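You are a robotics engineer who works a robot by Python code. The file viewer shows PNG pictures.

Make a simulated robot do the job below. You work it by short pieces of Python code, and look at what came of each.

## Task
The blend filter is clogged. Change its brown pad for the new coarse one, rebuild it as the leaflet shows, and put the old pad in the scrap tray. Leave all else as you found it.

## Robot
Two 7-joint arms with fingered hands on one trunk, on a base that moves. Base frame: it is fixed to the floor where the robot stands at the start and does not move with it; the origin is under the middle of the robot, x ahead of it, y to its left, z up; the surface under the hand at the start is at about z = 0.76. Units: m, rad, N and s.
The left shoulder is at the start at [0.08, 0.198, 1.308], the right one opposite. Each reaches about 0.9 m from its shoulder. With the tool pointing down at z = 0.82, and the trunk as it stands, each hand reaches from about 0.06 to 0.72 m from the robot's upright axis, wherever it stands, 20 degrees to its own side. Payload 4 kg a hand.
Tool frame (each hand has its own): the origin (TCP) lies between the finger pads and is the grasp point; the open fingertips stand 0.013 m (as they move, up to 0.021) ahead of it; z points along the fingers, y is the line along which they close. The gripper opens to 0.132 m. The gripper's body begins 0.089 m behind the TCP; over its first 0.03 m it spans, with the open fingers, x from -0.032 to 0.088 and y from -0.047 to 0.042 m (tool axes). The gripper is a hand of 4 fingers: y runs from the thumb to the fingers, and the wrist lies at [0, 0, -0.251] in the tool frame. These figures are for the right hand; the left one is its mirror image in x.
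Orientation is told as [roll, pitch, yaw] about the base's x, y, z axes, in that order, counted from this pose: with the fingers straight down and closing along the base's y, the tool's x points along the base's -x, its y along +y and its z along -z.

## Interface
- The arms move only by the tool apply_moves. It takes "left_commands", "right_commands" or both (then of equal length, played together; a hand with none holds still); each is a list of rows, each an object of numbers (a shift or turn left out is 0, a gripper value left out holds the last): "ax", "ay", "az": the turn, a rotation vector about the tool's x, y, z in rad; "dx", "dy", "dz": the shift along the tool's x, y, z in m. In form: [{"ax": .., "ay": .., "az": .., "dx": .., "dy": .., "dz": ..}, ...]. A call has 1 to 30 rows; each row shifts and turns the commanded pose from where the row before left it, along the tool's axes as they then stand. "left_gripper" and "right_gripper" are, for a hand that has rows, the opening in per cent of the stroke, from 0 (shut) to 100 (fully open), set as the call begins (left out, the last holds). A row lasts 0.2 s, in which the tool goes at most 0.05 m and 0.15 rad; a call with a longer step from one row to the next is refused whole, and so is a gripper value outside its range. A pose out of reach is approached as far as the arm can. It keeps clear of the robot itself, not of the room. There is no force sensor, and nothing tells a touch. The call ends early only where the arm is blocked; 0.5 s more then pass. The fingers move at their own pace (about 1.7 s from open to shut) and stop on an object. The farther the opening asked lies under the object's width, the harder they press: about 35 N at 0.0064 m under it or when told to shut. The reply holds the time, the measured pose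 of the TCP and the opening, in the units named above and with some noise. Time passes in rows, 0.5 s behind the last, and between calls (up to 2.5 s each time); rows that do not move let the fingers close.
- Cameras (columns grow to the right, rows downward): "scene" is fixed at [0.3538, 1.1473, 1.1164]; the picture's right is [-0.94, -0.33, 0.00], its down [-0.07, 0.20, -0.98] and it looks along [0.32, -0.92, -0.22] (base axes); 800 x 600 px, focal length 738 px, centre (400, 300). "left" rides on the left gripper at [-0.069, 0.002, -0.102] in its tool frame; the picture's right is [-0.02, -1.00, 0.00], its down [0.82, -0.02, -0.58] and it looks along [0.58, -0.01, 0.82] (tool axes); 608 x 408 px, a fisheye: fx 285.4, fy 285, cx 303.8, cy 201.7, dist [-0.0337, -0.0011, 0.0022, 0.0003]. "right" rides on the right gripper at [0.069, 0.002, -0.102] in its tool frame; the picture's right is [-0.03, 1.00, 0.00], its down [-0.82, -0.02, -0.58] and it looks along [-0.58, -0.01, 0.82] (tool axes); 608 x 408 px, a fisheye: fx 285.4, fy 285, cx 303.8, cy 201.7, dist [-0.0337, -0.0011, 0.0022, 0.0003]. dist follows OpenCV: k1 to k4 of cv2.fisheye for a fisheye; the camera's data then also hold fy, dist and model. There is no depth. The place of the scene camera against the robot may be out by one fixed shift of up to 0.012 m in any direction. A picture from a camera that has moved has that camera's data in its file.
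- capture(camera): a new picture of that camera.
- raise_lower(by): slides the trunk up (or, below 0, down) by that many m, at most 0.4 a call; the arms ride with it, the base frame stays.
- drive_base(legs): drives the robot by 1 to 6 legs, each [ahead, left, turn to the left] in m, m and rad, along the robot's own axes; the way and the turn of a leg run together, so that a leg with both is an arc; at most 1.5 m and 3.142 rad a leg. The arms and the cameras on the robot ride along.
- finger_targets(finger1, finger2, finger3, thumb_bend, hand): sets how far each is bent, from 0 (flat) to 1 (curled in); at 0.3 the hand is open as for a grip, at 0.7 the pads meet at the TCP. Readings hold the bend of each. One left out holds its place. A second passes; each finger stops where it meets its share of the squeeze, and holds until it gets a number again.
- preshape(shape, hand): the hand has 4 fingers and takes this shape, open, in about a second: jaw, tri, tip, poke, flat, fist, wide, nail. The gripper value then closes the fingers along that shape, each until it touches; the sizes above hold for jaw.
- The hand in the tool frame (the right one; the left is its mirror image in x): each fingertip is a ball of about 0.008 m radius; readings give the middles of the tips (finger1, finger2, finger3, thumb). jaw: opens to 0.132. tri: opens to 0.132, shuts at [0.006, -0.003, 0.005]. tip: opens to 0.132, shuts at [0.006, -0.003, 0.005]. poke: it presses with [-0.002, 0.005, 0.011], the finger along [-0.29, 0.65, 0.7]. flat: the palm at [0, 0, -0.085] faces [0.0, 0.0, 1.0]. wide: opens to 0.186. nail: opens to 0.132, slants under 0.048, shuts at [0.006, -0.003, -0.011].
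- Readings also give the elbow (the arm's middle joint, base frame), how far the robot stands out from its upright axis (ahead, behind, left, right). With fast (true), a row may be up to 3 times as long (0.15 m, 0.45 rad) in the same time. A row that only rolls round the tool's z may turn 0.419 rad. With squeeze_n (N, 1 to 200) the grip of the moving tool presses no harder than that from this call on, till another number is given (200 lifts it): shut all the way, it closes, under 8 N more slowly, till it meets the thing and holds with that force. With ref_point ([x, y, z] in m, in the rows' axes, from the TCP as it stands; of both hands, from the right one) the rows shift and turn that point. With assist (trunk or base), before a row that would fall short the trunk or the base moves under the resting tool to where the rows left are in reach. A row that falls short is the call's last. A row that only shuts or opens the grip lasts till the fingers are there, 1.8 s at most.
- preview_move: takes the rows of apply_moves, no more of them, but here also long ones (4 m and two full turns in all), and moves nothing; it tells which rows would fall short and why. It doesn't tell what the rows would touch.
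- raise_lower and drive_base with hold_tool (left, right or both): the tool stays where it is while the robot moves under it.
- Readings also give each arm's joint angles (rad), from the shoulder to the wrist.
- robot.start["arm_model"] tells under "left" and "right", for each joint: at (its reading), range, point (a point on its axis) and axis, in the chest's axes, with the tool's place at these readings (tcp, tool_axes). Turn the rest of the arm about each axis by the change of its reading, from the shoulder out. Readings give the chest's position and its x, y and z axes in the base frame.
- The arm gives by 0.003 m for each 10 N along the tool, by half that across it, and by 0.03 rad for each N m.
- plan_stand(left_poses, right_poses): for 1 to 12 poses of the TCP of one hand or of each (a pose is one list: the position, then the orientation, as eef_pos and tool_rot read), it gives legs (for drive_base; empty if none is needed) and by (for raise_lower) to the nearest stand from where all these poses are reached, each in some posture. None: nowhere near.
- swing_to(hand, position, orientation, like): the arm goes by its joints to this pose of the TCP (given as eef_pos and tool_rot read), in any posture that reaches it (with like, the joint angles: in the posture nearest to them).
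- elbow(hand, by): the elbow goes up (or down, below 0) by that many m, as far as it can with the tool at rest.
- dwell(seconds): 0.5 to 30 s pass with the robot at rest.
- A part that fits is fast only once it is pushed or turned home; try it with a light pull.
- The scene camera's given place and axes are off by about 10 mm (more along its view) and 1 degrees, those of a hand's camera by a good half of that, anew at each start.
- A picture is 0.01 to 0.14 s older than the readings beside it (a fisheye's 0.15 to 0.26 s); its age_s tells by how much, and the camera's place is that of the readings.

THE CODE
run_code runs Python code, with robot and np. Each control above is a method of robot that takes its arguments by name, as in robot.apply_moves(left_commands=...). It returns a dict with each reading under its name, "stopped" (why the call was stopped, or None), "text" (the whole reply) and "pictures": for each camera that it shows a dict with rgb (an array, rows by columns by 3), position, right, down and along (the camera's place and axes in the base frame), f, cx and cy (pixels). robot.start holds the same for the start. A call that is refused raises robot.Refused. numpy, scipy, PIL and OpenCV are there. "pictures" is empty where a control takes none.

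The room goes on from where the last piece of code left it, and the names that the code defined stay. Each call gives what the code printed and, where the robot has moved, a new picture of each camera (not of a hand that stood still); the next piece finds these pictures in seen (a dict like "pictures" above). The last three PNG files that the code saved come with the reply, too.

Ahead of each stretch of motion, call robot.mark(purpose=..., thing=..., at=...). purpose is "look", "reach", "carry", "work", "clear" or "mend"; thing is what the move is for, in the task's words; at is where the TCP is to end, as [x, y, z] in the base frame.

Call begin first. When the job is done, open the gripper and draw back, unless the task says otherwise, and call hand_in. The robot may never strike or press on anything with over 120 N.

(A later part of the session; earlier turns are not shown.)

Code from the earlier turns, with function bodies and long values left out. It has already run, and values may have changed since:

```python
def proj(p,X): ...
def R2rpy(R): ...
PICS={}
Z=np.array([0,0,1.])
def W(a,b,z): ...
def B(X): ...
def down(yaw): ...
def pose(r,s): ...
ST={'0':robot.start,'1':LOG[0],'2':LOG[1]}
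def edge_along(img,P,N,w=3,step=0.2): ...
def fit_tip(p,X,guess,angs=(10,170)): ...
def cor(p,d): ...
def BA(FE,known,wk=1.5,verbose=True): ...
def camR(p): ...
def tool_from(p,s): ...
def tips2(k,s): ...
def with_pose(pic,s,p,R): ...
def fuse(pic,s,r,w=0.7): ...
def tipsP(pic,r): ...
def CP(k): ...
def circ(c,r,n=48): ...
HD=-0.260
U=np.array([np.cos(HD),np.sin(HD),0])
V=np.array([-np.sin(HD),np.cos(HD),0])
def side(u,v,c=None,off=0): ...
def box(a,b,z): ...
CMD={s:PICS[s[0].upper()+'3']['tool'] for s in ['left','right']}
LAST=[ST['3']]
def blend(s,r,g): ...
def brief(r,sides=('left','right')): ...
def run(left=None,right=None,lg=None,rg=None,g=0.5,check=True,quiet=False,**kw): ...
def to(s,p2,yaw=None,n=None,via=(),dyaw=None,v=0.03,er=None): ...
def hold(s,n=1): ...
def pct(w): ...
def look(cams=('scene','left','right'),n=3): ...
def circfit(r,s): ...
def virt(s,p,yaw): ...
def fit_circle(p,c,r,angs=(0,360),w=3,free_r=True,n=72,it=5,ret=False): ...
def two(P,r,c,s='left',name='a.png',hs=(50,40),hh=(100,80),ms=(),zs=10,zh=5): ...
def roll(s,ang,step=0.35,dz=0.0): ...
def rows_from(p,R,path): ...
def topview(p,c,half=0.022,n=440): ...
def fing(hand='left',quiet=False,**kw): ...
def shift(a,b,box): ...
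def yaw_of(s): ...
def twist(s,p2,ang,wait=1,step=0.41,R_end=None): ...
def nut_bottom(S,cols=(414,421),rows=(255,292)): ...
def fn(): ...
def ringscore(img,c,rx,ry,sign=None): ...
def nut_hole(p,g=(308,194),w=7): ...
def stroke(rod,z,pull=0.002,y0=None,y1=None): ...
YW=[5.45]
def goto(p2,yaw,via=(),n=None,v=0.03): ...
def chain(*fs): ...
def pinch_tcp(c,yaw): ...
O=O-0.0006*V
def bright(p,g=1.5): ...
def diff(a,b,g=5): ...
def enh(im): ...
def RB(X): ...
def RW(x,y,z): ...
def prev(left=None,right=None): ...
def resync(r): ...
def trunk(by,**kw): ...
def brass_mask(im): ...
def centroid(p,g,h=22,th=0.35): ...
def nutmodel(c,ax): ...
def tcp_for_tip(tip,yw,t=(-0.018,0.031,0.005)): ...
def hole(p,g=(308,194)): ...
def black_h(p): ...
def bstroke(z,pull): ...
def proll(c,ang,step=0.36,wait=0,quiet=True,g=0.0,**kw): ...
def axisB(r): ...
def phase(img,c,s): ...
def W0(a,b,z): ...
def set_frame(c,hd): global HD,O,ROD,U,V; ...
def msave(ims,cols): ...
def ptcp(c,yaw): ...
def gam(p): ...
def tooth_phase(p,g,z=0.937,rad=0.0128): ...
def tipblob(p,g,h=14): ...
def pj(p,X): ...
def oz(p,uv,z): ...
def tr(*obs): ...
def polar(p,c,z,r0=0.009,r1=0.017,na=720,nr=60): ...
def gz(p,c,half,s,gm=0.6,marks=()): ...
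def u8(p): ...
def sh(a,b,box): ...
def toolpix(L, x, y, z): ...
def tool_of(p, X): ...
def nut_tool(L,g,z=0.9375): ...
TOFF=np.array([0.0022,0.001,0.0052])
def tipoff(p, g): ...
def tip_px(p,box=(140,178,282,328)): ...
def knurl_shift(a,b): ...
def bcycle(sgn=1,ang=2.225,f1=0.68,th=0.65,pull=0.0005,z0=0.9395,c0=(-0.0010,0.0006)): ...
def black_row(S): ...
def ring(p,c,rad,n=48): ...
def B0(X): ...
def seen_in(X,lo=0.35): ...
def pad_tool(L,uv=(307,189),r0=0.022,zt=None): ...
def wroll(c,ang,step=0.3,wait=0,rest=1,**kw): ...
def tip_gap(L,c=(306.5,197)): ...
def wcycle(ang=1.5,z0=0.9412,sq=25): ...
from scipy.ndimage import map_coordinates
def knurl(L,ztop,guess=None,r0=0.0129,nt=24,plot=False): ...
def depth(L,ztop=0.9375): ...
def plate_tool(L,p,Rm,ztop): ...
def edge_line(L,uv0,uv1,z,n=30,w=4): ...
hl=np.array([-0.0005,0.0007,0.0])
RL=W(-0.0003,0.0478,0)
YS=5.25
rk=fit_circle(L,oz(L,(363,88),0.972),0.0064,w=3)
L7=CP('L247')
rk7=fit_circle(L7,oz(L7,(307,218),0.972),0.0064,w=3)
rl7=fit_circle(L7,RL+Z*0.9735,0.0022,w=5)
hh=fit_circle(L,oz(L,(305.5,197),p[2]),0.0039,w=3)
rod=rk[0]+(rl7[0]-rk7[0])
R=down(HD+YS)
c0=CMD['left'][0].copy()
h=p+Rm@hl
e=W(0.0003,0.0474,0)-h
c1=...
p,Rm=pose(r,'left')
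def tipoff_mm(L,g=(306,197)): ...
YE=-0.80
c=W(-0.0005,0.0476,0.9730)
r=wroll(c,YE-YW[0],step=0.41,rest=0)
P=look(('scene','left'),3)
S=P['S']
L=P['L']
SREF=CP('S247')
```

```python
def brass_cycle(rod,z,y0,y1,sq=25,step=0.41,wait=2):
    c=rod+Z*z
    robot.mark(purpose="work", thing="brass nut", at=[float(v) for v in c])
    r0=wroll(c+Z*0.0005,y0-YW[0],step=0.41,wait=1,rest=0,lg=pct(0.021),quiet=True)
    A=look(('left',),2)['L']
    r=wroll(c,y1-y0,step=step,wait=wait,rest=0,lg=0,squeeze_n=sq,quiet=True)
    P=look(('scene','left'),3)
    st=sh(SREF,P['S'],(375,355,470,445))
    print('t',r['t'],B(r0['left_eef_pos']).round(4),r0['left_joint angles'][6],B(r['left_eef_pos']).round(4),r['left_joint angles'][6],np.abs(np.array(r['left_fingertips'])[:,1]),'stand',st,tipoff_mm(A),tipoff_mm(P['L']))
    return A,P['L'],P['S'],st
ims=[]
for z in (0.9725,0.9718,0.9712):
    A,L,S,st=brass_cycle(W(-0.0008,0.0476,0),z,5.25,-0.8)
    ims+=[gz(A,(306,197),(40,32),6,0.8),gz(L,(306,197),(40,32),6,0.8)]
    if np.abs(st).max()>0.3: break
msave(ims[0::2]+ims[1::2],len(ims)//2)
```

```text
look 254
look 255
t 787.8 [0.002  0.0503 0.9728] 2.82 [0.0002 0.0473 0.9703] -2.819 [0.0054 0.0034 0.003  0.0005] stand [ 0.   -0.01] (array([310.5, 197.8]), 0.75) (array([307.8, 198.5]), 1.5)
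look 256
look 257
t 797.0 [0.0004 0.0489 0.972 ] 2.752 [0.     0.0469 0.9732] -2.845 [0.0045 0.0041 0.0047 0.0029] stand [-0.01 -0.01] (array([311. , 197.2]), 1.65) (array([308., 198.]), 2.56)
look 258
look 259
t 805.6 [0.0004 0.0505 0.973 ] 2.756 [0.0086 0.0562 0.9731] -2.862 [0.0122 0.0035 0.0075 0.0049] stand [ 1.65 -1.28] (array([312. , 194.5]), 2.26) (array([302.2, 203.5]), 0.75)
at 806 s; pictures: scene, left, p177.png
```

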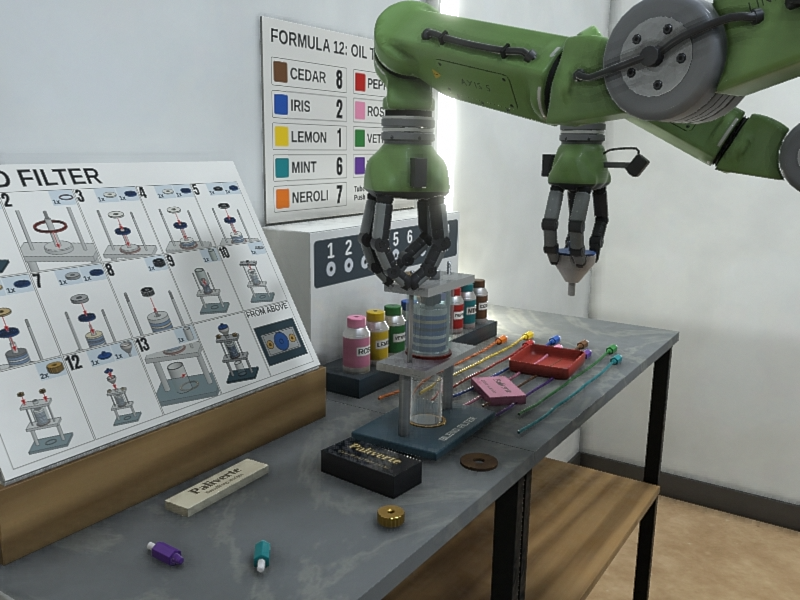

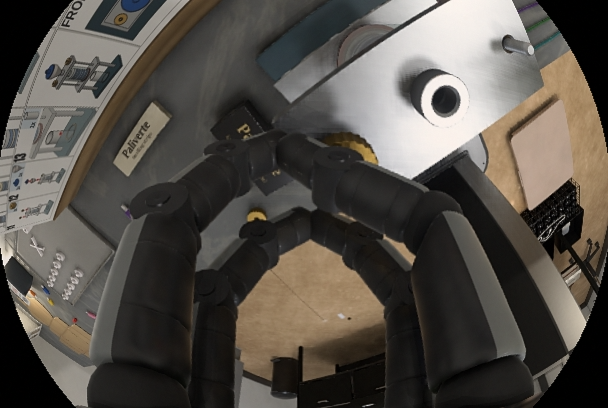

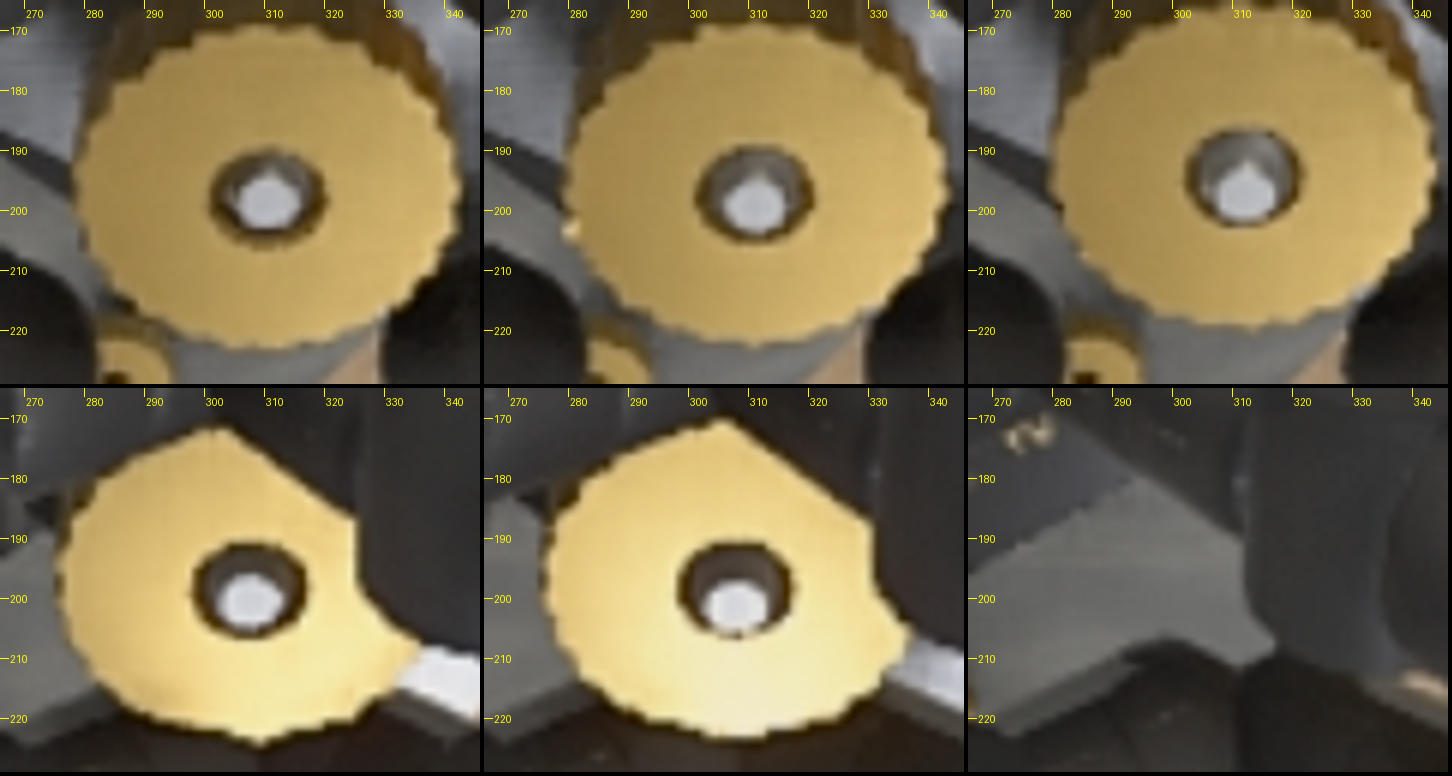

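```python
print(LAST[0]['text'])
brief(LAST[0],['left'])
P=look(('scene','left'),4); S=P['S']; L=P['L']
msave([gz(S,(425,350),(90,115),5,0.8),gz(L,(380,130),(170,130),4,0.7)],2)
```

```text
t: 805.6
left_eef_pos: [0.6274, 0.3406, 0.9731]
left_tool_rot: [0.017, -0.002, -0.929]
left_grip_width: 0.0001
left_shape: tri
left_bend: [0.67, 0.72, 0.71, 0.72]
left_fingertips: [[-0.0182, 0.0122, 0.0067], [0.0186, 0.0035, 0.0052], [0.0185, -0.0075, 0.0054], [-0.0198, 0.0049, 0.0012]]
left_joint angles: [-0.211, -0.164, 1.203, 0.763, 2.321, 2.244, -2.862]
left_elbow: [0.3426, 0.4694, 1.1905]
right_eef_pos: [0.4553, 0.1022, 0.9754]
right_tool_rot: [0.0, 0.001, -0.255]
right_grip_width: 0.0319
right_shape: jaw
right_bend: [0.6, 0.6, 0.61, 0.61]
right_fingertips: [[0.0186, 0.0248, 0.0048], [-0.0173, 0.0249, 0.0051], [-0.0178, -0.0236, 0.0046], [0.0195, -0.0227, 0.0052]]
right_joint angles: [-0.105, -0.374, 0.789, 1.648, 1.855, 2.854, 0.408]
right_elbow: [0.1663, 0.1375, 1.1182]
left joints allow a turn about the tool's z of: [0.175, -6.283]
trunk travel left (down, up): [-0.822, 0.018]
robot x, y, heading: [0.0988, 0.354, -0.231]
stands out: [0.597, 0.275, 0.282, 0.275]
chest position: [0.1016, 0.3557, 1.411]
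chest axes: [[0.9727, -0.232, -0.0036], [0.232, 0.9727, -0.0022], [0.004, 0.0013, 1.0]]
t 805.6 stopped None
left B [0.0086 0.0562 0.9731] err [0.0094 0.0086 0.0019] tilt [ 0.017 -0.002] yaw -0.788 roterr [ 0.008 -0.015  0.013] w 0.0001 j [-0.211, -0.164, 1.203, 0.763, 2.321, 2.244, -2.862]
   tips [[-0.0182, 0.0122, 0.0067], [0.0186, 0.0035, 0.0052], [0.0185, -0.0075, 0.0054], [-0.0198, 0.0049, 0.0012]] [0.67, 0.72, 0.71, 0.72]
look 260
at 806 s; pictures: none, as the robot has not moved
```

View /workdir/runs/start0/p178.png

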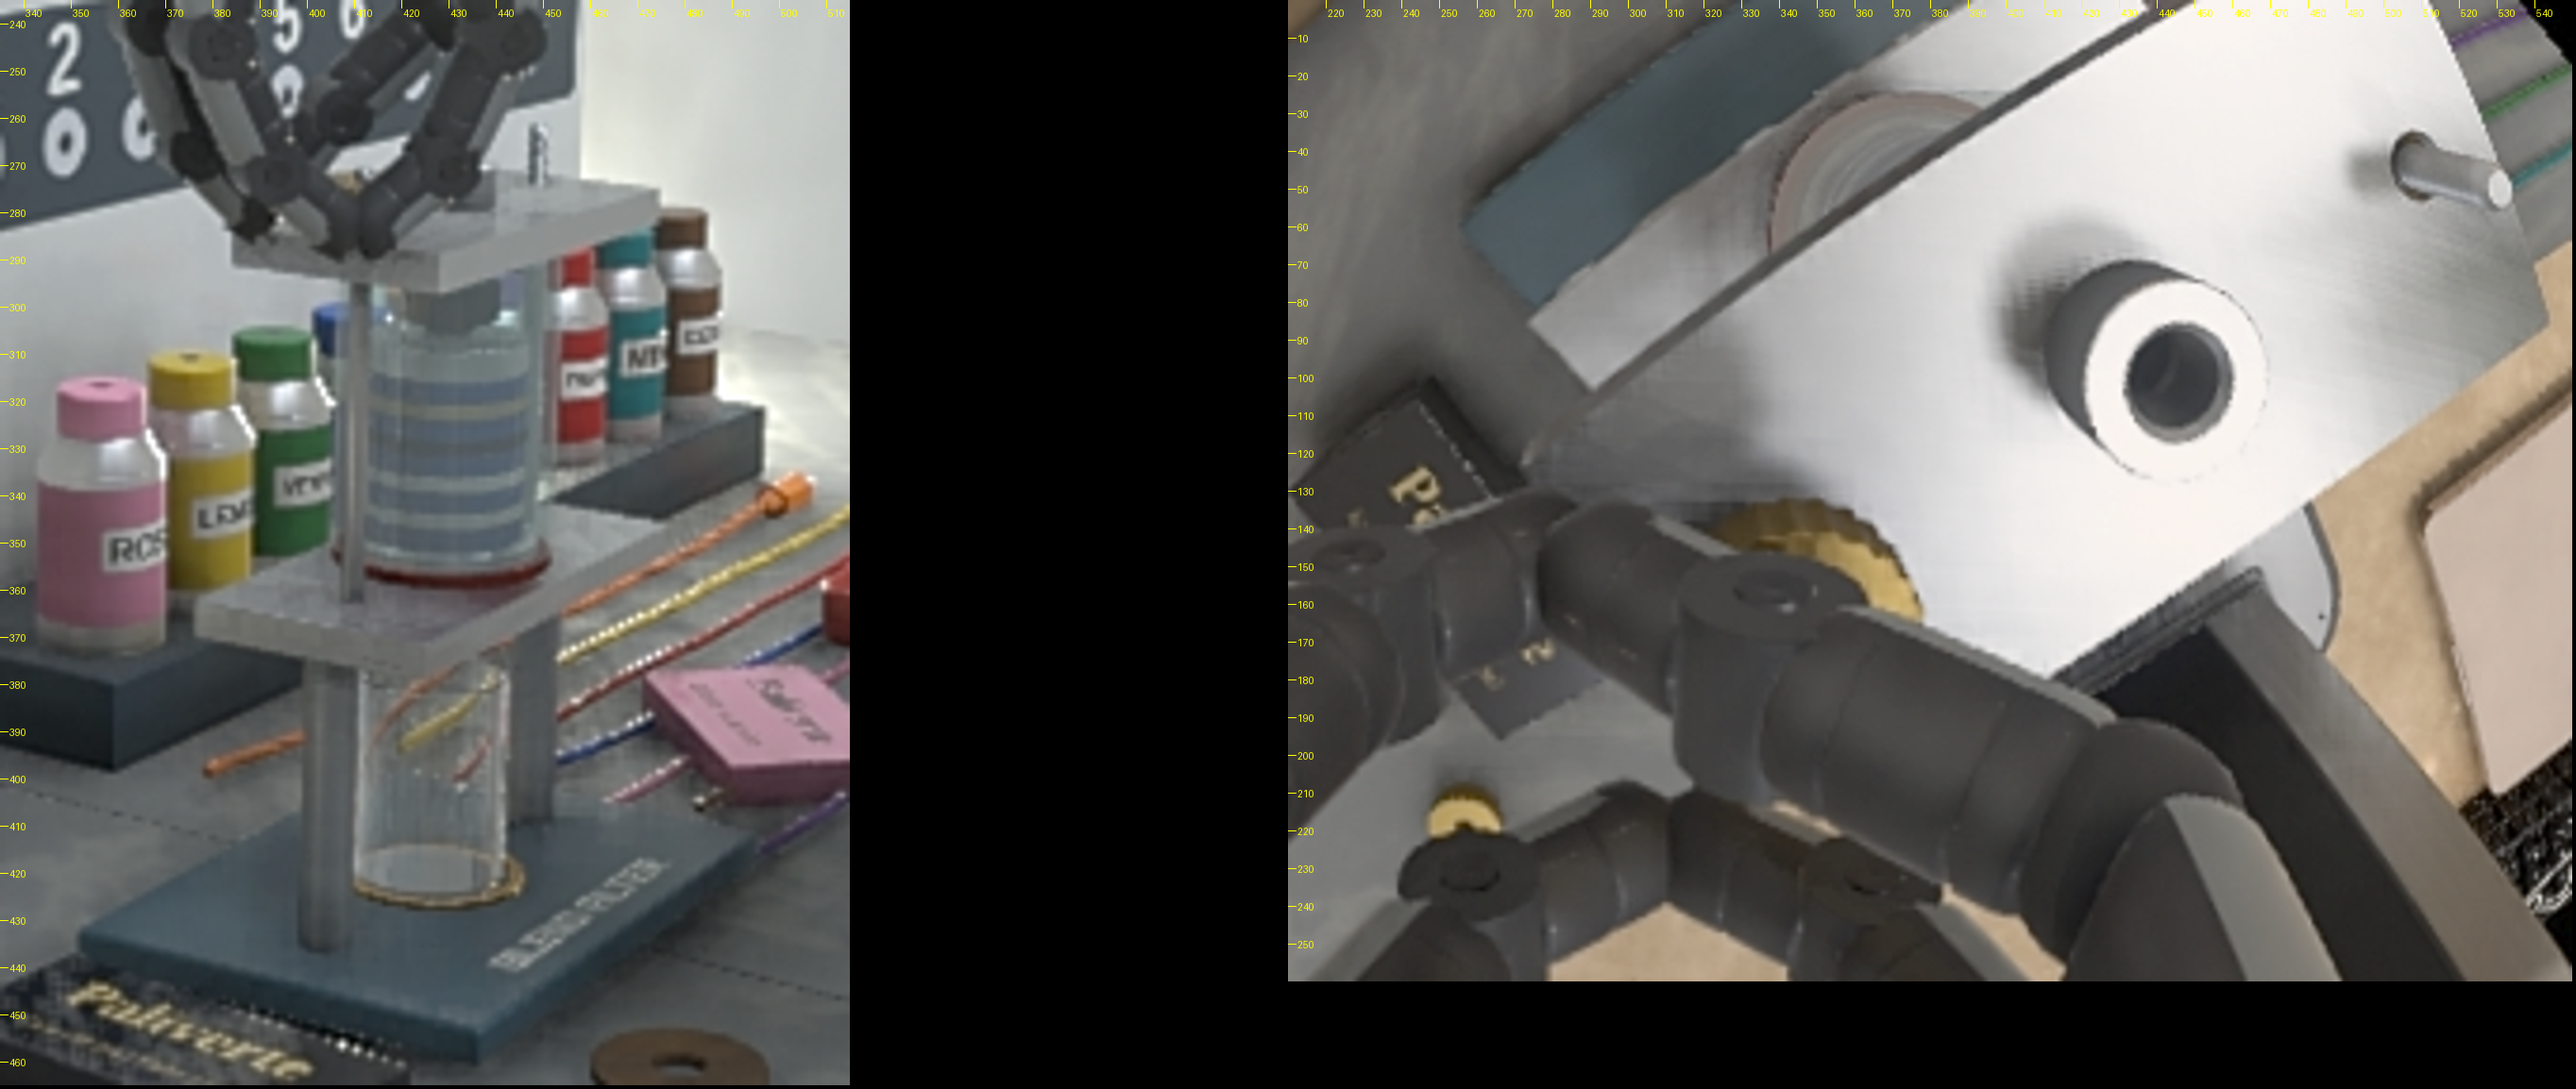

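```python
p,Rm=pose(LAST[0],'left'); R=CMD['left'][1]
c0=CMD['left'][0].copy(); c1=p+0.002*U+0.002*V; c1[2]=0.9745
robot.mark(purpose="mend", thing="brass nut", at=[float(v) for v in c1+Z*0.02])
r=run(left=[(c0+(c1-c0)*k,R) for k in (0.35,0.7,1.0)]+[(c1+Z*0.006,R),(c1+Z*0.016,R),(c1+Z*0.022,R),(c1+Z*0.022,R)],g=0.0)
P=look(('scene','left'),4); S=P['S']; L=P['L']
msave([gz(S,(425,350),(90,115),4,0.8),gz(L,(380,130),(150,115),4,0.7)],2)
```

```text
t 807.8 stopped None
left B [0.013  0.0585 0.9959] err [ 0.0024  0.0003 -0.0006] tilt [ 0.001 -0.002] yaw -0.796 roterr [-0.001 -0.002  0.005] w 0.0001 j [-0.187, -0.136, 1.25, 0.719, 2.293, 2.313, -2.937]
   tips [[-0.0181, 0.0105, 0.0067], [0.0186, 0.0035, 0.0052], [0.0177, -0.0064, 0.005], [-0.0198, 0.0035, 0.0005]] [0.68, 0.72, 0.71, 0.72]
look 261
at 808 s; pictures: scene, left
```

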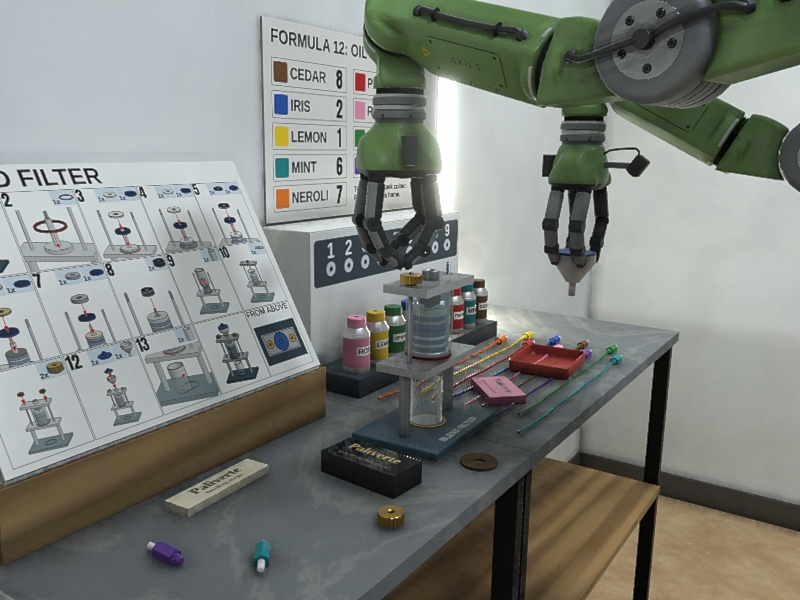

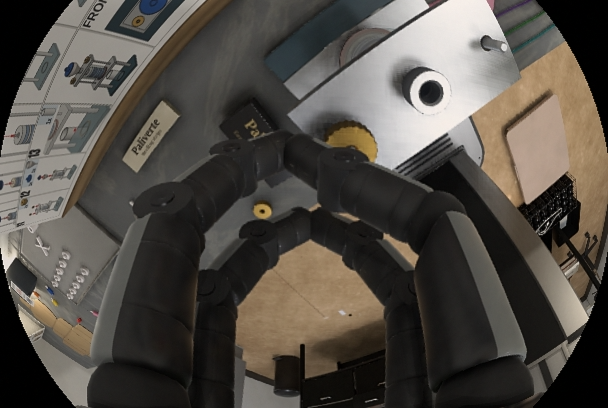

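```python
P=look(('scene','left'),6); S=P['S']; L=P['L']
rk=fit_circle(L,oz(L,(431,93),0.972),0.0064,w=4); print('socket',B(rk[0]).round(4),B0(rk[0]).round(4),rk[1:])
rr=fit_circle(L,oz(L,(502,47),0.9735),0.0022,w=4); print('right rod',B(rr[0]).round(4),rr[1:])
rn=fit_circle(L,rk[0]+(rk[0]-rr[0]),0.013,angs=(-150,-20),w=6); print('nut',B(rn[0]).round(4),rn[1:])
msave([gz(S,(425,285),(50,30),9,0.8),gz(CP('S0'),(432,285),(50,30),9,0.8),gz(L,(420,100),(112,67),4,0.9,marks=[np.array(ring(L,rk[0],rk[1])),pj(L,rr[0]),np.array(ring(L,rn[0],rn[1]))]),gz(S,(430,410),(90,54),5,0.8)],2)
```

```text
look 262
socket [ 0.0013 -0.0098  0.972 ] [ 0.0111 -0.0008  0.972 ] (np.float64(0.0063770034295985165), 0.10222922750541366)
right rod [-0.0035 -0.0593  0.9735] (np.float64(0.0025094059062078632), 0.545061297696079)
nut [0.0035 0.0372 0.9705] (np.float64(0.012308151934601155), 0.3263894452715128)
at 808 s; pictures: p180.png
```

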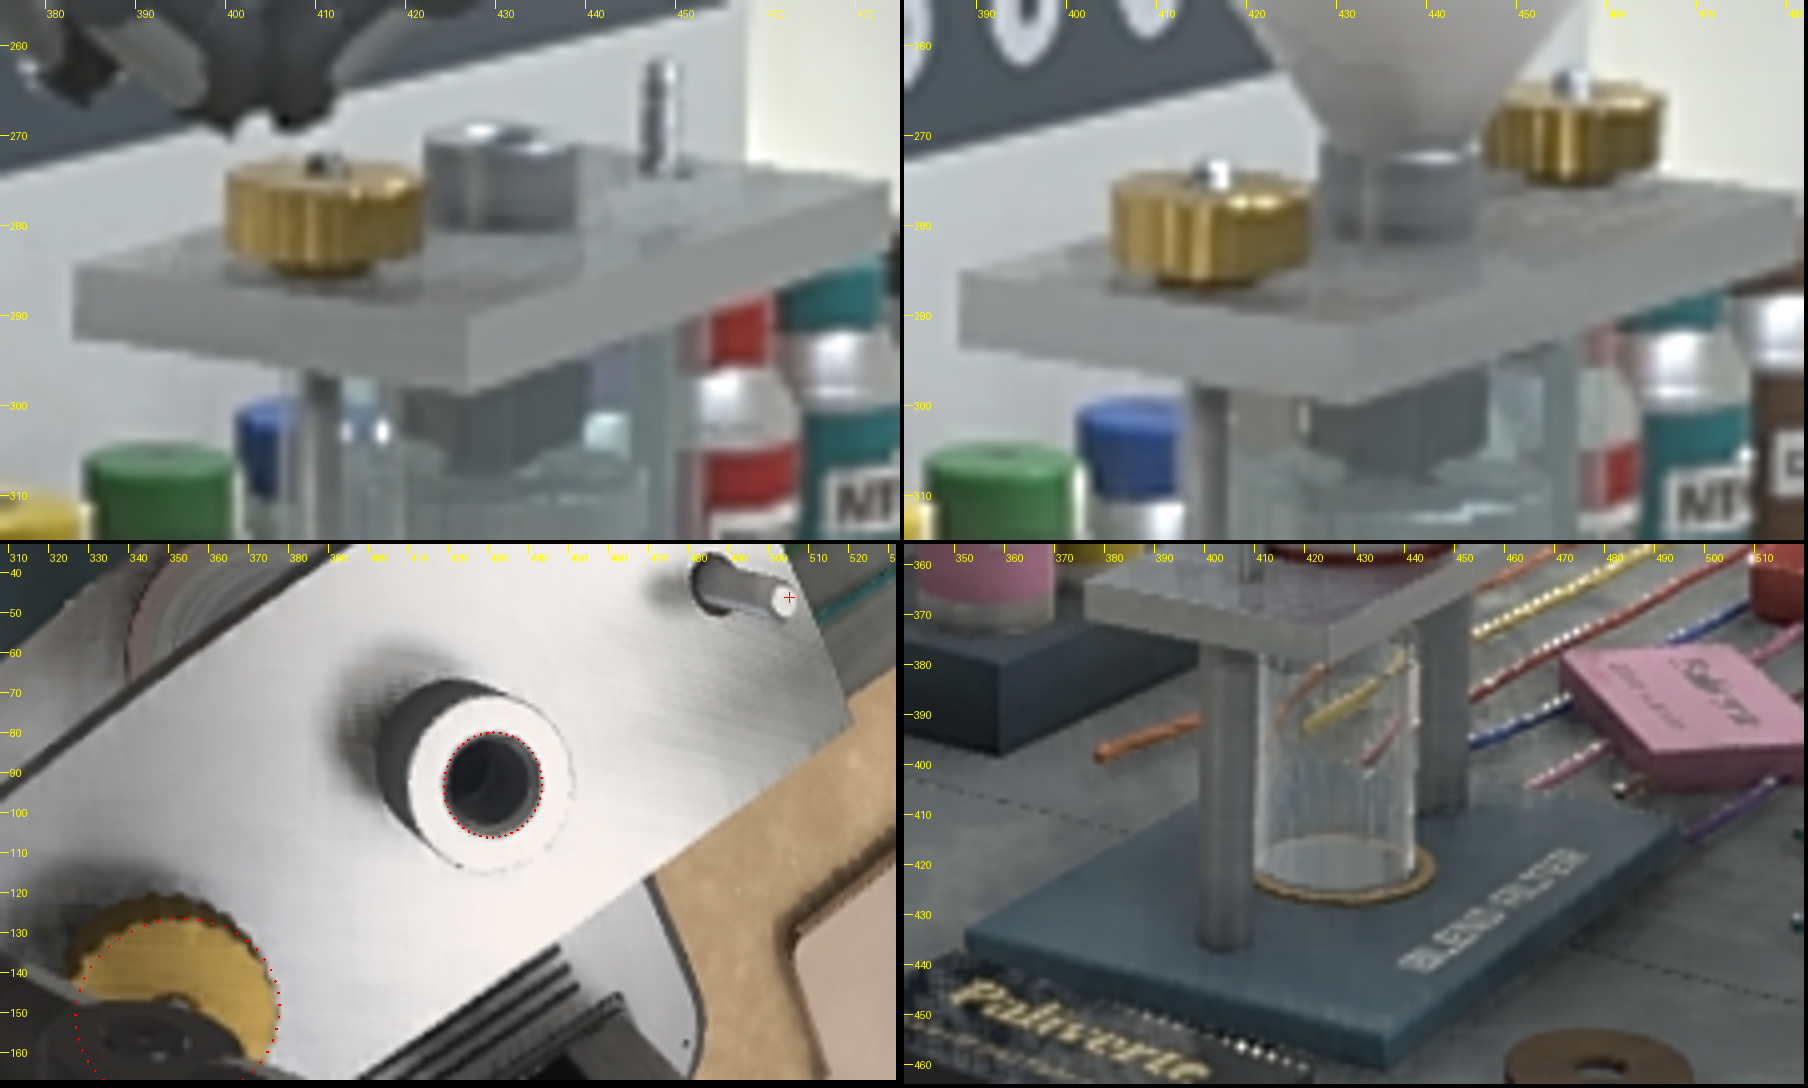

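```python
RL=W(0.0045,0.0380,0)
robot.mark(purpose="mend", thing="brass nut", at=[float(v) for v in RL+Z*0.971])
c=RL+Z*0.988-0.001*U-0.0015*V
r=wroll(c,4.9-YW[0],step=0.41,wait=0,rest=2,lg=pct(0.022))
P=look(('scene','left'),4); S=P['S']; L=P['L']; SREF=S
def brass_tool(L,g,z):
    rs=fit_circle(L,oz(L,g,z),0.013,w=7); rs=fit_circle(L,rs[0],0.013,w=2); return tool_of(L,rs[0])+TOFF,rs
tl,rs=brass_tool(L,pj(L,RL+Z*0.970),0.970); print(tl.round(4),B(rs[0]).round(4),rs[1:])
msave([gz(L,(304,175),(60,50),7,0.8,marks=[np.array(ring(L,rs[0],rs[1]))])],1)
```

```text
t 811.4 stopped None
left B [0.0045 0.0373 0.9878] err [ 0.001   0.0008 -0.0002] tilt [-0.002  0.002] yaw -1.381 roterr [0.002 0.002 0.003] w 0.0233 j [-0.237, 0.243, 0.328, 1.482, 1.876, 2.827, 2.398]
   tips [[-0.0181, 0.0195, 0.0053], [0.0189, 0.0189, 0.0054], [0.0177, -0.0193, 0.0046], [-0.0176, -0.0189, 0.0045]] [0.64, 0.63, 0.64, 0.63]
look 263
[ 0.0005 -0.0011  0.0178] [0.0027 0.0389 0.97  ] (np.float64(0.013271446374413447), 0.374648578920164)
at 811 s; pictures: scene, left, p181.png
```

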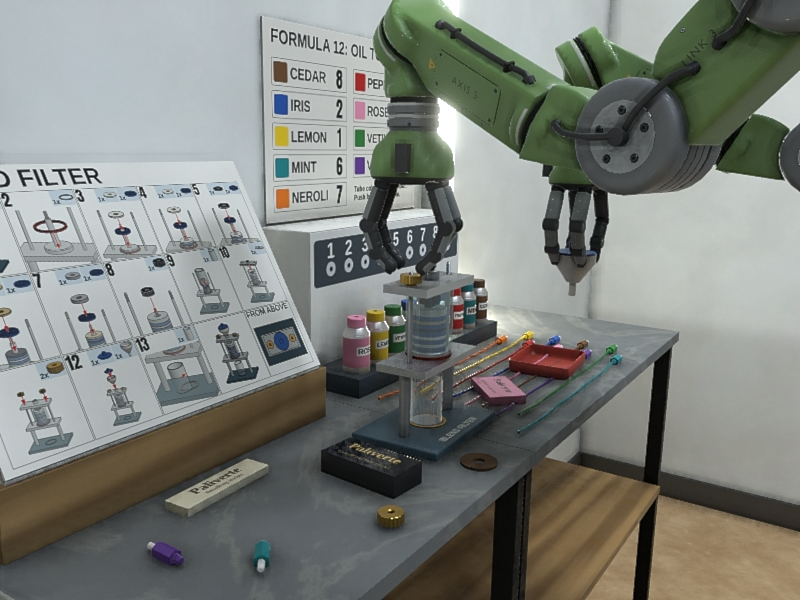

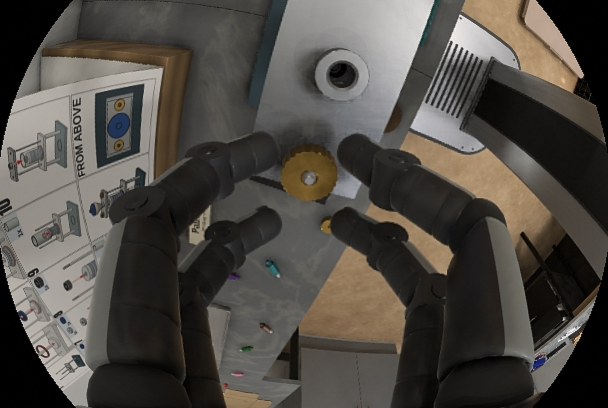

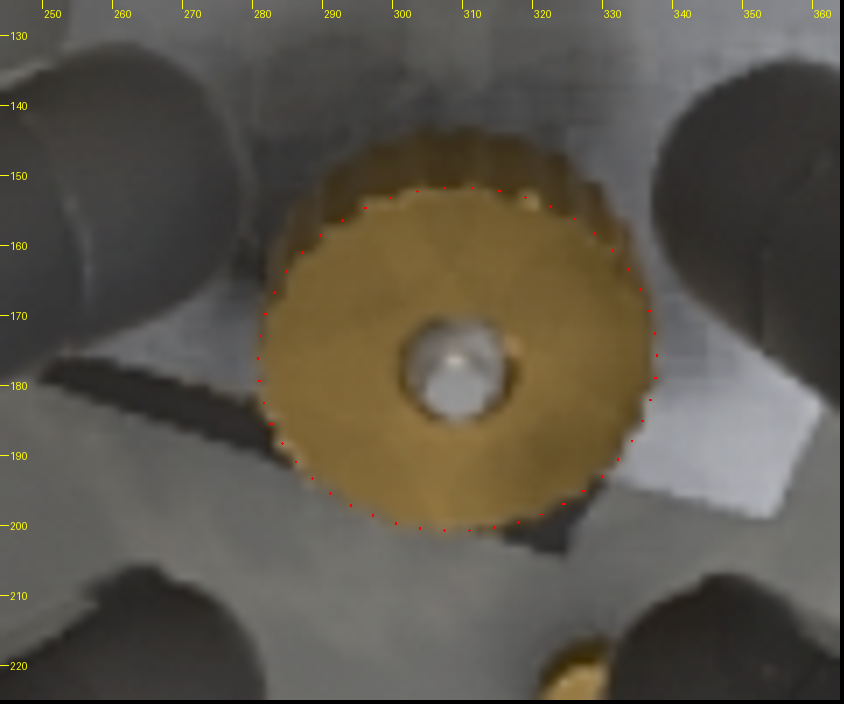

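```python
p,Rm=pose(LAST[0],'left'); R=CMD['left'][1]
c0=CMD['left'][0].copy(); c1=c0+0.6*(Rm@np.array([tl[0],tl[1],0])); c1[2]=0.9700
r=run(left=[(c0+(c1-c0)*k,R) for k in (0.45,0.8,1,1,1)],g=0.0)
P=look(('left',),5); L=P['L']
tl,rs=brass_tool(L,pj(L,rs[0]),0.970); print(tl.round(4),B(rs[0]).round(4),rs[1:],tipoff_mm(L,tuple(pj(L,rs[0]))))
ims=[gz(L,(306,197),(45,40),7,0.8)]
for k in ['L9','L10','L11']:
    if k in PICS: print(k,ST[k[1:]]['t'],B(ST[k[1:]]['left_eef_pos']).round(4),tipoff_mm(CP(k),(308,195)))
for k in range(4,9):
    key='L%d'%k
    if key in PICS: print(key,ST[str(k)]['t'],B(ST[str(k)]['left_eef_pos']).round(4),tipoff_mm(CP(key),(308,195))); ims.append(gz(CP(key),(306,197),(45,40),7,0.8))
msave(ims,3)
```

```text
t 812.8 stopped None
left B [0.0047 0.0373 0.9726] err [0.0019 0.0007 0.0026] tilt [ 0.001 -0.001] yaw -1.384 roterr [-0.001 -0.001 -0.   ] w 0.0211 j [-0.237, 0.272, 0.229, 1.518, 1.977, 2.719, 2.494]
   tips [[-0.0181, 0.0195, 0.0053], [0.0189, 0.0189, 0.0054], [0.0177, -0.0193, 0.0046], [-0.0191, -0.0187, 0.0043]] [0.63, 0.63, 0.64, 0.64]
look 264
[ 0.0018 -0.0002  0.0025] [0.0031 0.0403 0.97  ] (np.float64(0.013348443222303339), 0.42033906822339884) (array([307.4, 198.5]), 2.86)
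L9 26.9 [-0.0048  0.0409  0.9713] (array([311.5, 197. ]), 3.31)
L10 30.6 [-0.0012  0.0409  0.972 ] (array([309.2, 195.8]), 2.86)
L11 31.5 [-0.0018  0.0413  0.9754] (array([310.5, 193.2]), 2.56)
L7 23.4 [-0.0024  0.0379  1.0049] (array([308.2, 189.5]), 4.06)
L8 25.8 [-0.0044  0.0406  0.9725] (array([307.2, 191.8]), 3.31)
at 813 s; pictures: scene, left, p182.png
```

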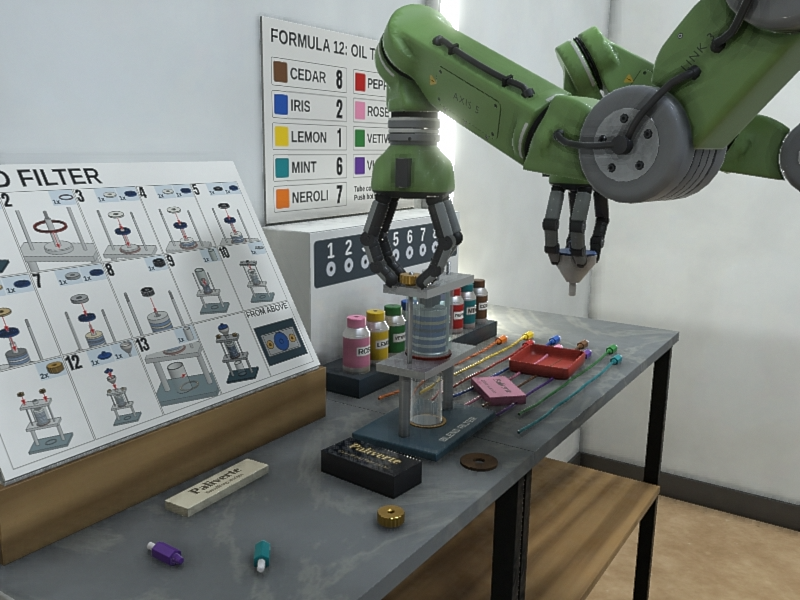

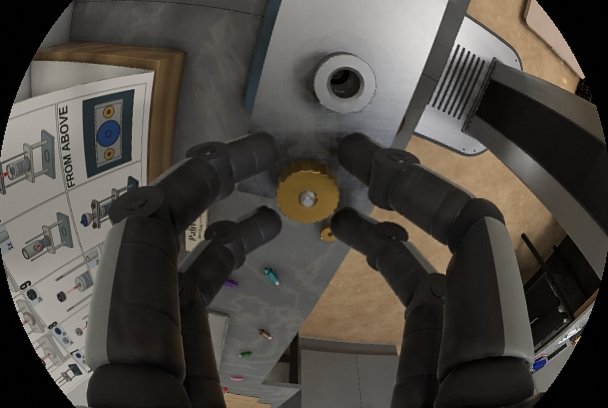

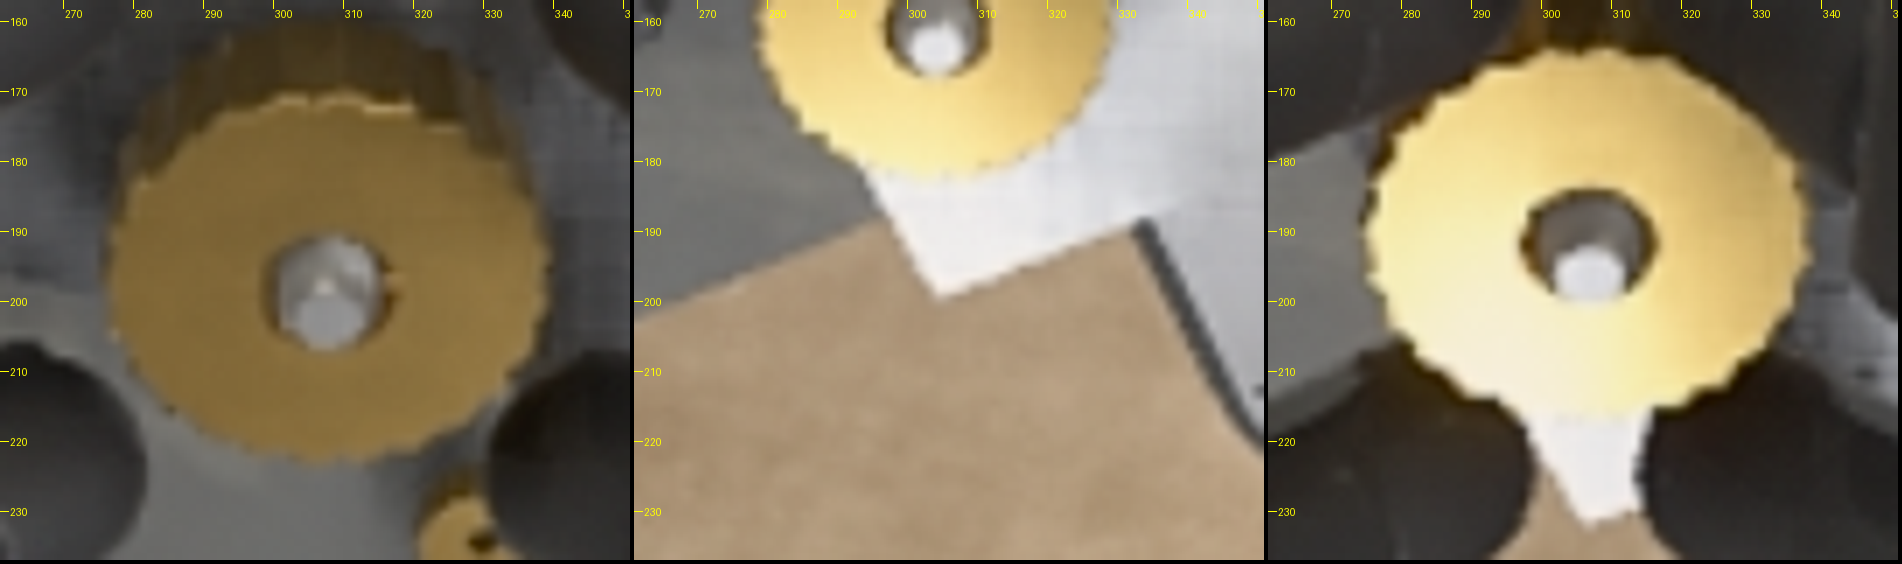

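```python
def bknurl(L,c,nt=24,r0=0.0131):
    rs=fit_circle(L,c,0.0039,w=4,free_r=False); c2=rs[0]
    d=np.array(L['position'])-c2; a0=np.arctan2(d@V,d@U)
    rgb=np.asarray(L['rgb'],float); img=(rgb[...,0]-rgb[...,2])/(rgb[...,0]+rgb[...,2]+20)
    t=a0+np.linspace(0.9,2*np.pi-0.9,720); D=np.cos(t)[:,None]*U+np.sin(t)[:,None]*V
    v=np.mean([map_coordinates(img,proj(L,c2+D*(r0+q))[:,::-1].T-0.5,order=1) for q in np.linspace(-0.0005,0.0005,5)],0)
    from scipy.ndimage import gaussian_filter1d
    v=v-gaussian_filter1d(v,20)
    f=(v*np.hanning(len(v))*np.exp(-1j*nt*t)).sum()/len(v)*4
    return round(float((-np.angle(f)/(2*np.pi))%1),2),round(float(abs(f)),3)
def hand_knurl(L,r):
    p,Rm=pose(r,'left'); ph,a=bknurl(L,oz(L,tipoff_mm(L)[0],p[2])); y=R2rpy(Rm)[2]-HD
    return 'world',ph,'in hand',round((ph-y*24/(2*np.pi))%1,2),a
print(hand_knurl(L,LAST[0]))
def seg(c,ang,step=0.3,**kw):
    r=wroll(c,ang,step=step,rest=1,quiet=True,**kw)
    P=look(('scene','left'),3); st=sh(SREF,P['S'],(375,355,470,445)); p,Rm=pose(r,'left'); e=B(p)-B(c)
    print('t',r['t'],'yaw',round(YW[0],2),'err',e.round(4),np.array(r['left_fingertips'])[:,1],'stand',st,tipoff_mm(P['L']),hand_knurl(P['L'],r))
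    ok=np.hypot(e[0],e[1])<0.004 and np.abs(st).max()<0.3
    return ok,P['L']
robot.mark(purpose="work", thing="brass nut", at=[float(v) for v in RL+Z*0.971])
c=CMD['left'][0].copy()+0.0008*U+0.0006*V
ims=[]
r=run(left=hold('left',1),lg=0,squeeze_n=25,g=0.0); L=look(('left',),3)['L']; print(tipoff_mm(L),hand_knurl(L,r)); ims.append(gz(L,(306,197),(45,40),5,0.8))
for i in range(3):
    ok,L=seg(c,-1.1); ims.append(gz(L,(306,197),(45,40),5,0.8))
    if not ok: break
msave(ims,4)
```

```text
('world', 0.35, 'in hand', np.float64(0.63), 0.021)
t 813.5 stopped None
left B [0.0045 0.0367 0.9723] err [0.0017 0.     0.0023] tilt [-0.001 -0.003] yaw -1.384 roterr [-0.003  0.001 -0.   ] w 0.0047 j [-0.237, 0.272, 0.229, 1.518, 1.979, 2.719, 2.494]
   tips [[-0.0176, 0.0118, 0.0048], [0.0184, 0.0122, 0.0052], [0.018, -0.0109, 0.0049], [-0.0182, -0.0092, 0.005]] [0.68, 0.68, 0.68, 0.69]
look 265
(array([306.5, 199. ]), 3.01) ('world', 0.77, 'in hand', np.float64(0.05), 0.004)
look 266
t 815.1 yaw 3.8 err [ 0.001  -0.0001  0.0001] [ 0.0071  0.0031 -0.0053 -0.0017] stand [-0.01  0.01] (array([311. , 197.5]), -3.91) ('world', 0.71, 'in hand', np.float64(0.2), 0.011)
look 267
t 816.8 yaw 2.7 err [0.0001 0.0004 0.0016] [ 0.0071  0.0031 -0.0053 -0.0017] stand [-0.01  0.01] (array([308. , 197.5]), -3.76) ('world', 0.58, 'in hand', np.float64(0.28), 0.008)
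look 268
t 818.1 yaw 1.6 err [-0.0003  0.0004  0.0016] [ 0.0071  0.0031 -0.0053 -0.0017] stand [-0.  0.] (array([306.5, 198.2]), 3.31) ('world', 0.04, 'in hand', np.float64(0.92), 0.009)
at 818 s; pictures: scene, left, p183.png
```

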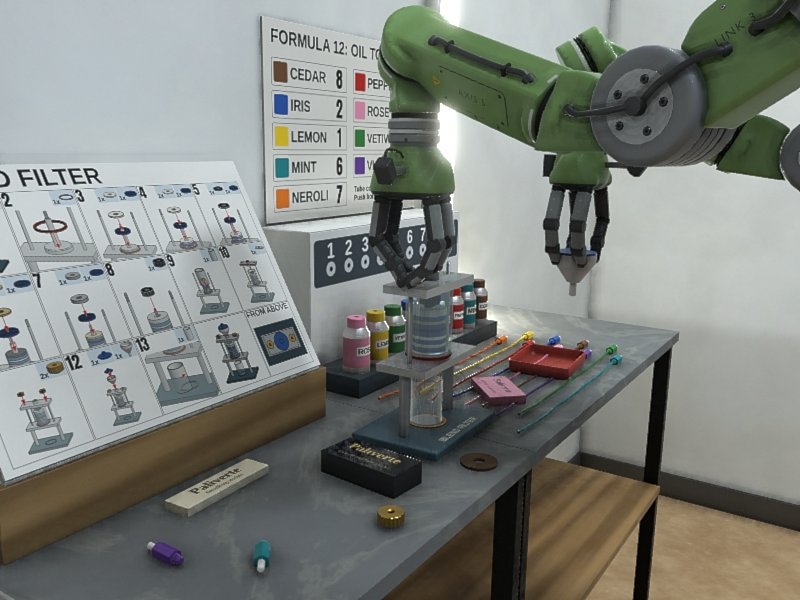

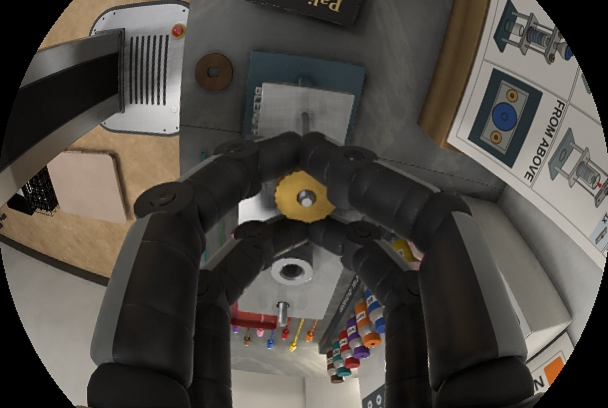

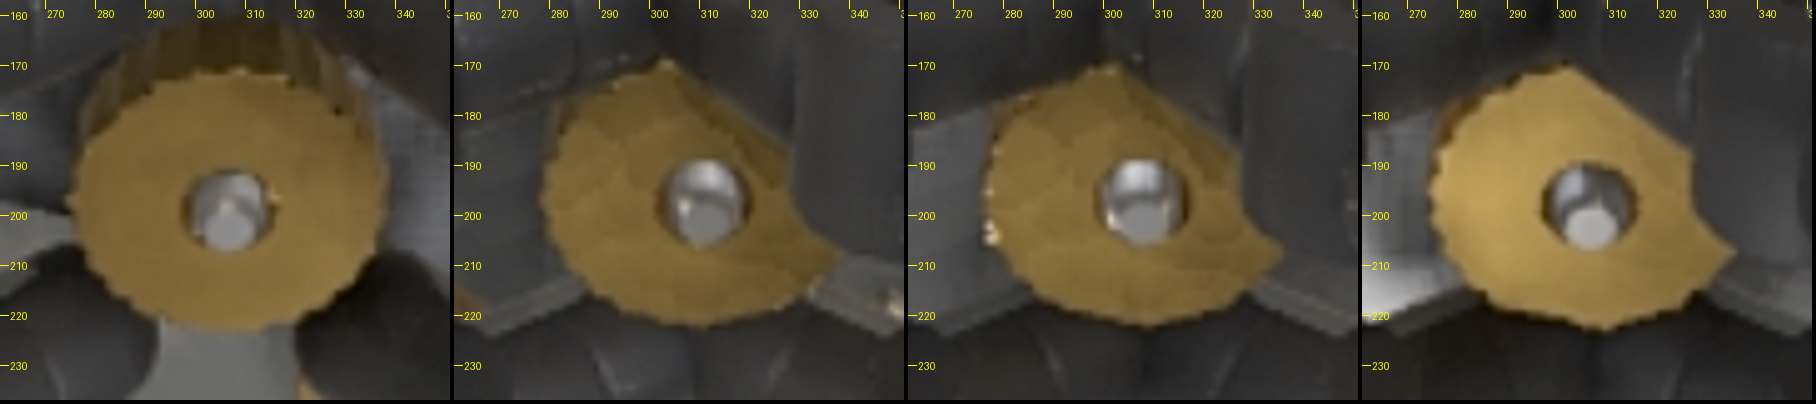

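```python
def outline(L,r,lo=-35,hi=150):
    p,Rm=pose(r,'left'); h=tipoff_mm(L)[0]; c=oz(L,h,p[2])
    t=np.radians(np.arange(lo,hi,1.0)); D=np.cos(t)[:,None]*Rm[:,0]+np.sin(t)[:,None]*Rm[:,1]
    rgb=np.asarray(L['rgb'],float); lum=rgb.mean(2); rad=np.linspace(0.0115,0.0150,71)
    prof=np.array([map_coordinates(lum,proj(L,c+D*q)[:,::-1].T-0.5,order=3) for q in rad])
    ins=prof[:6].mean(0); out=prof[-6:].mean(0)
    fr=np.clip((prof-out)/(ins-out+1e-6),0,1).mean(0); rr=0.0115+fr*0.0035; w=np.clip(np.abs(ins-out)/25,0,1)**2
    v=rr-gaussian_filter1d(rr*w,9)/(gaussian_filter1d(w,9)+1e-6); v=np.clip(v,-0.0004,0.0004)
    f=(v*w*np.exp(-1j*24*t)).sum()/w.sum()*2
    return round(float((-np.angle(f)/(2*np.pi))%1),2),round(float(abs(f))*1000,3)
from scipy.ndimage import gaussian_filter1d
for k in [252,253,264,265,266,267,268]:
    print(k,outline(CP('L%d'%k),ST[str(k)]),outline(CP('L%d'%k),ST[str(k)],-35,55),outline(CP('L%d'%k),ST[str(k)],55,140))
msave([gz(CP('L%d'%k),(300,200),(32,30),9,0.7) for k in (266,267,268)],3)
```

```text
252 (0.08, 0.146) (0.16, 0.129) (0.98, 0.229)
253 (0.43, 0.198) (0.46, 0.188) (0.41, 0.181)
264 (0.23, 0.165) (0.24, 0.216) (0.22, 0.196)
265 (0.25, 0.21) (0.3, 0.195) (0.23, 0.247)
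266 (0.95, 0.196) (0.93, 0.185) (0.95, 0.204)
267 (0.85, 0.074) (0.78, 0.103) (0.92, 0.116)
268 (0.47, 0.164) (0.42, 0.086) (0.51, 0.225)
at 818 s; pictures: p184.png
```

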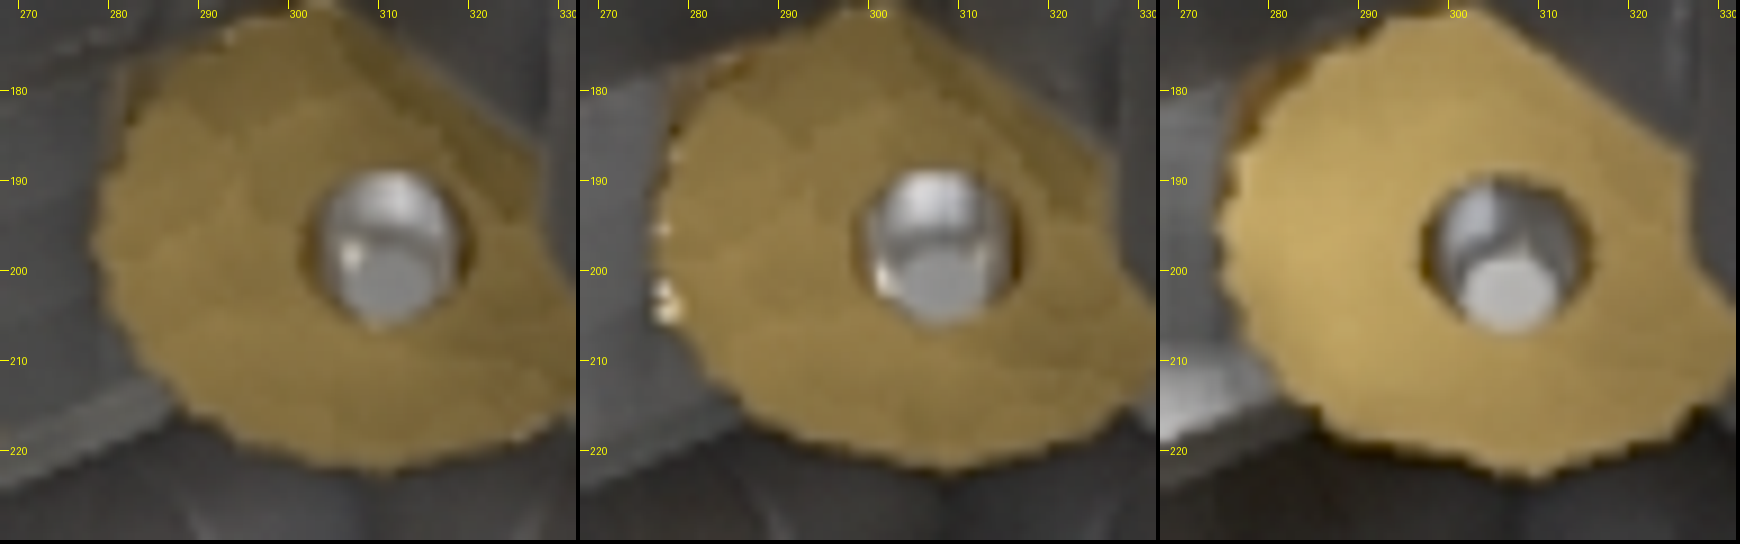

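```python
ims=[]
for i in range(2):
    ok,L=seg(c,-0.393,step=0.2); print('   in-hand phase',outline(L,LAST[0])); ims.append(gz(L,(300,200),(32,30),9,0.7))
    if not ok: break
msave(ims,2)
```

```text
look 269
t 819.2 yaw 1.21 err [0.0003 0.0004 0.0015] [ 0.0071  0.0031 -0.0053 -0.0017] stand [0. 0.] (array([306.8, 198.8]), 2.86) ('world', 0.89, 'in hand', np.float64(0.28), 0.027)
   in-hand phase (0.25, 0.155)
look 270
t 820.1 yaw 0.81 err [0.0002 0.0003 0.0015] [ 0.0071  0.0031 -0.0053 -0.0017] stand [ 0. -0.] (array([305. , 198.5]), 3.16) ('world', 0.46, 'in hand', np.float64(0.35), 0.027)
   in-hand phase (0.09, 0.168)
at 820 s; pictures: scene, left, p185.png
```

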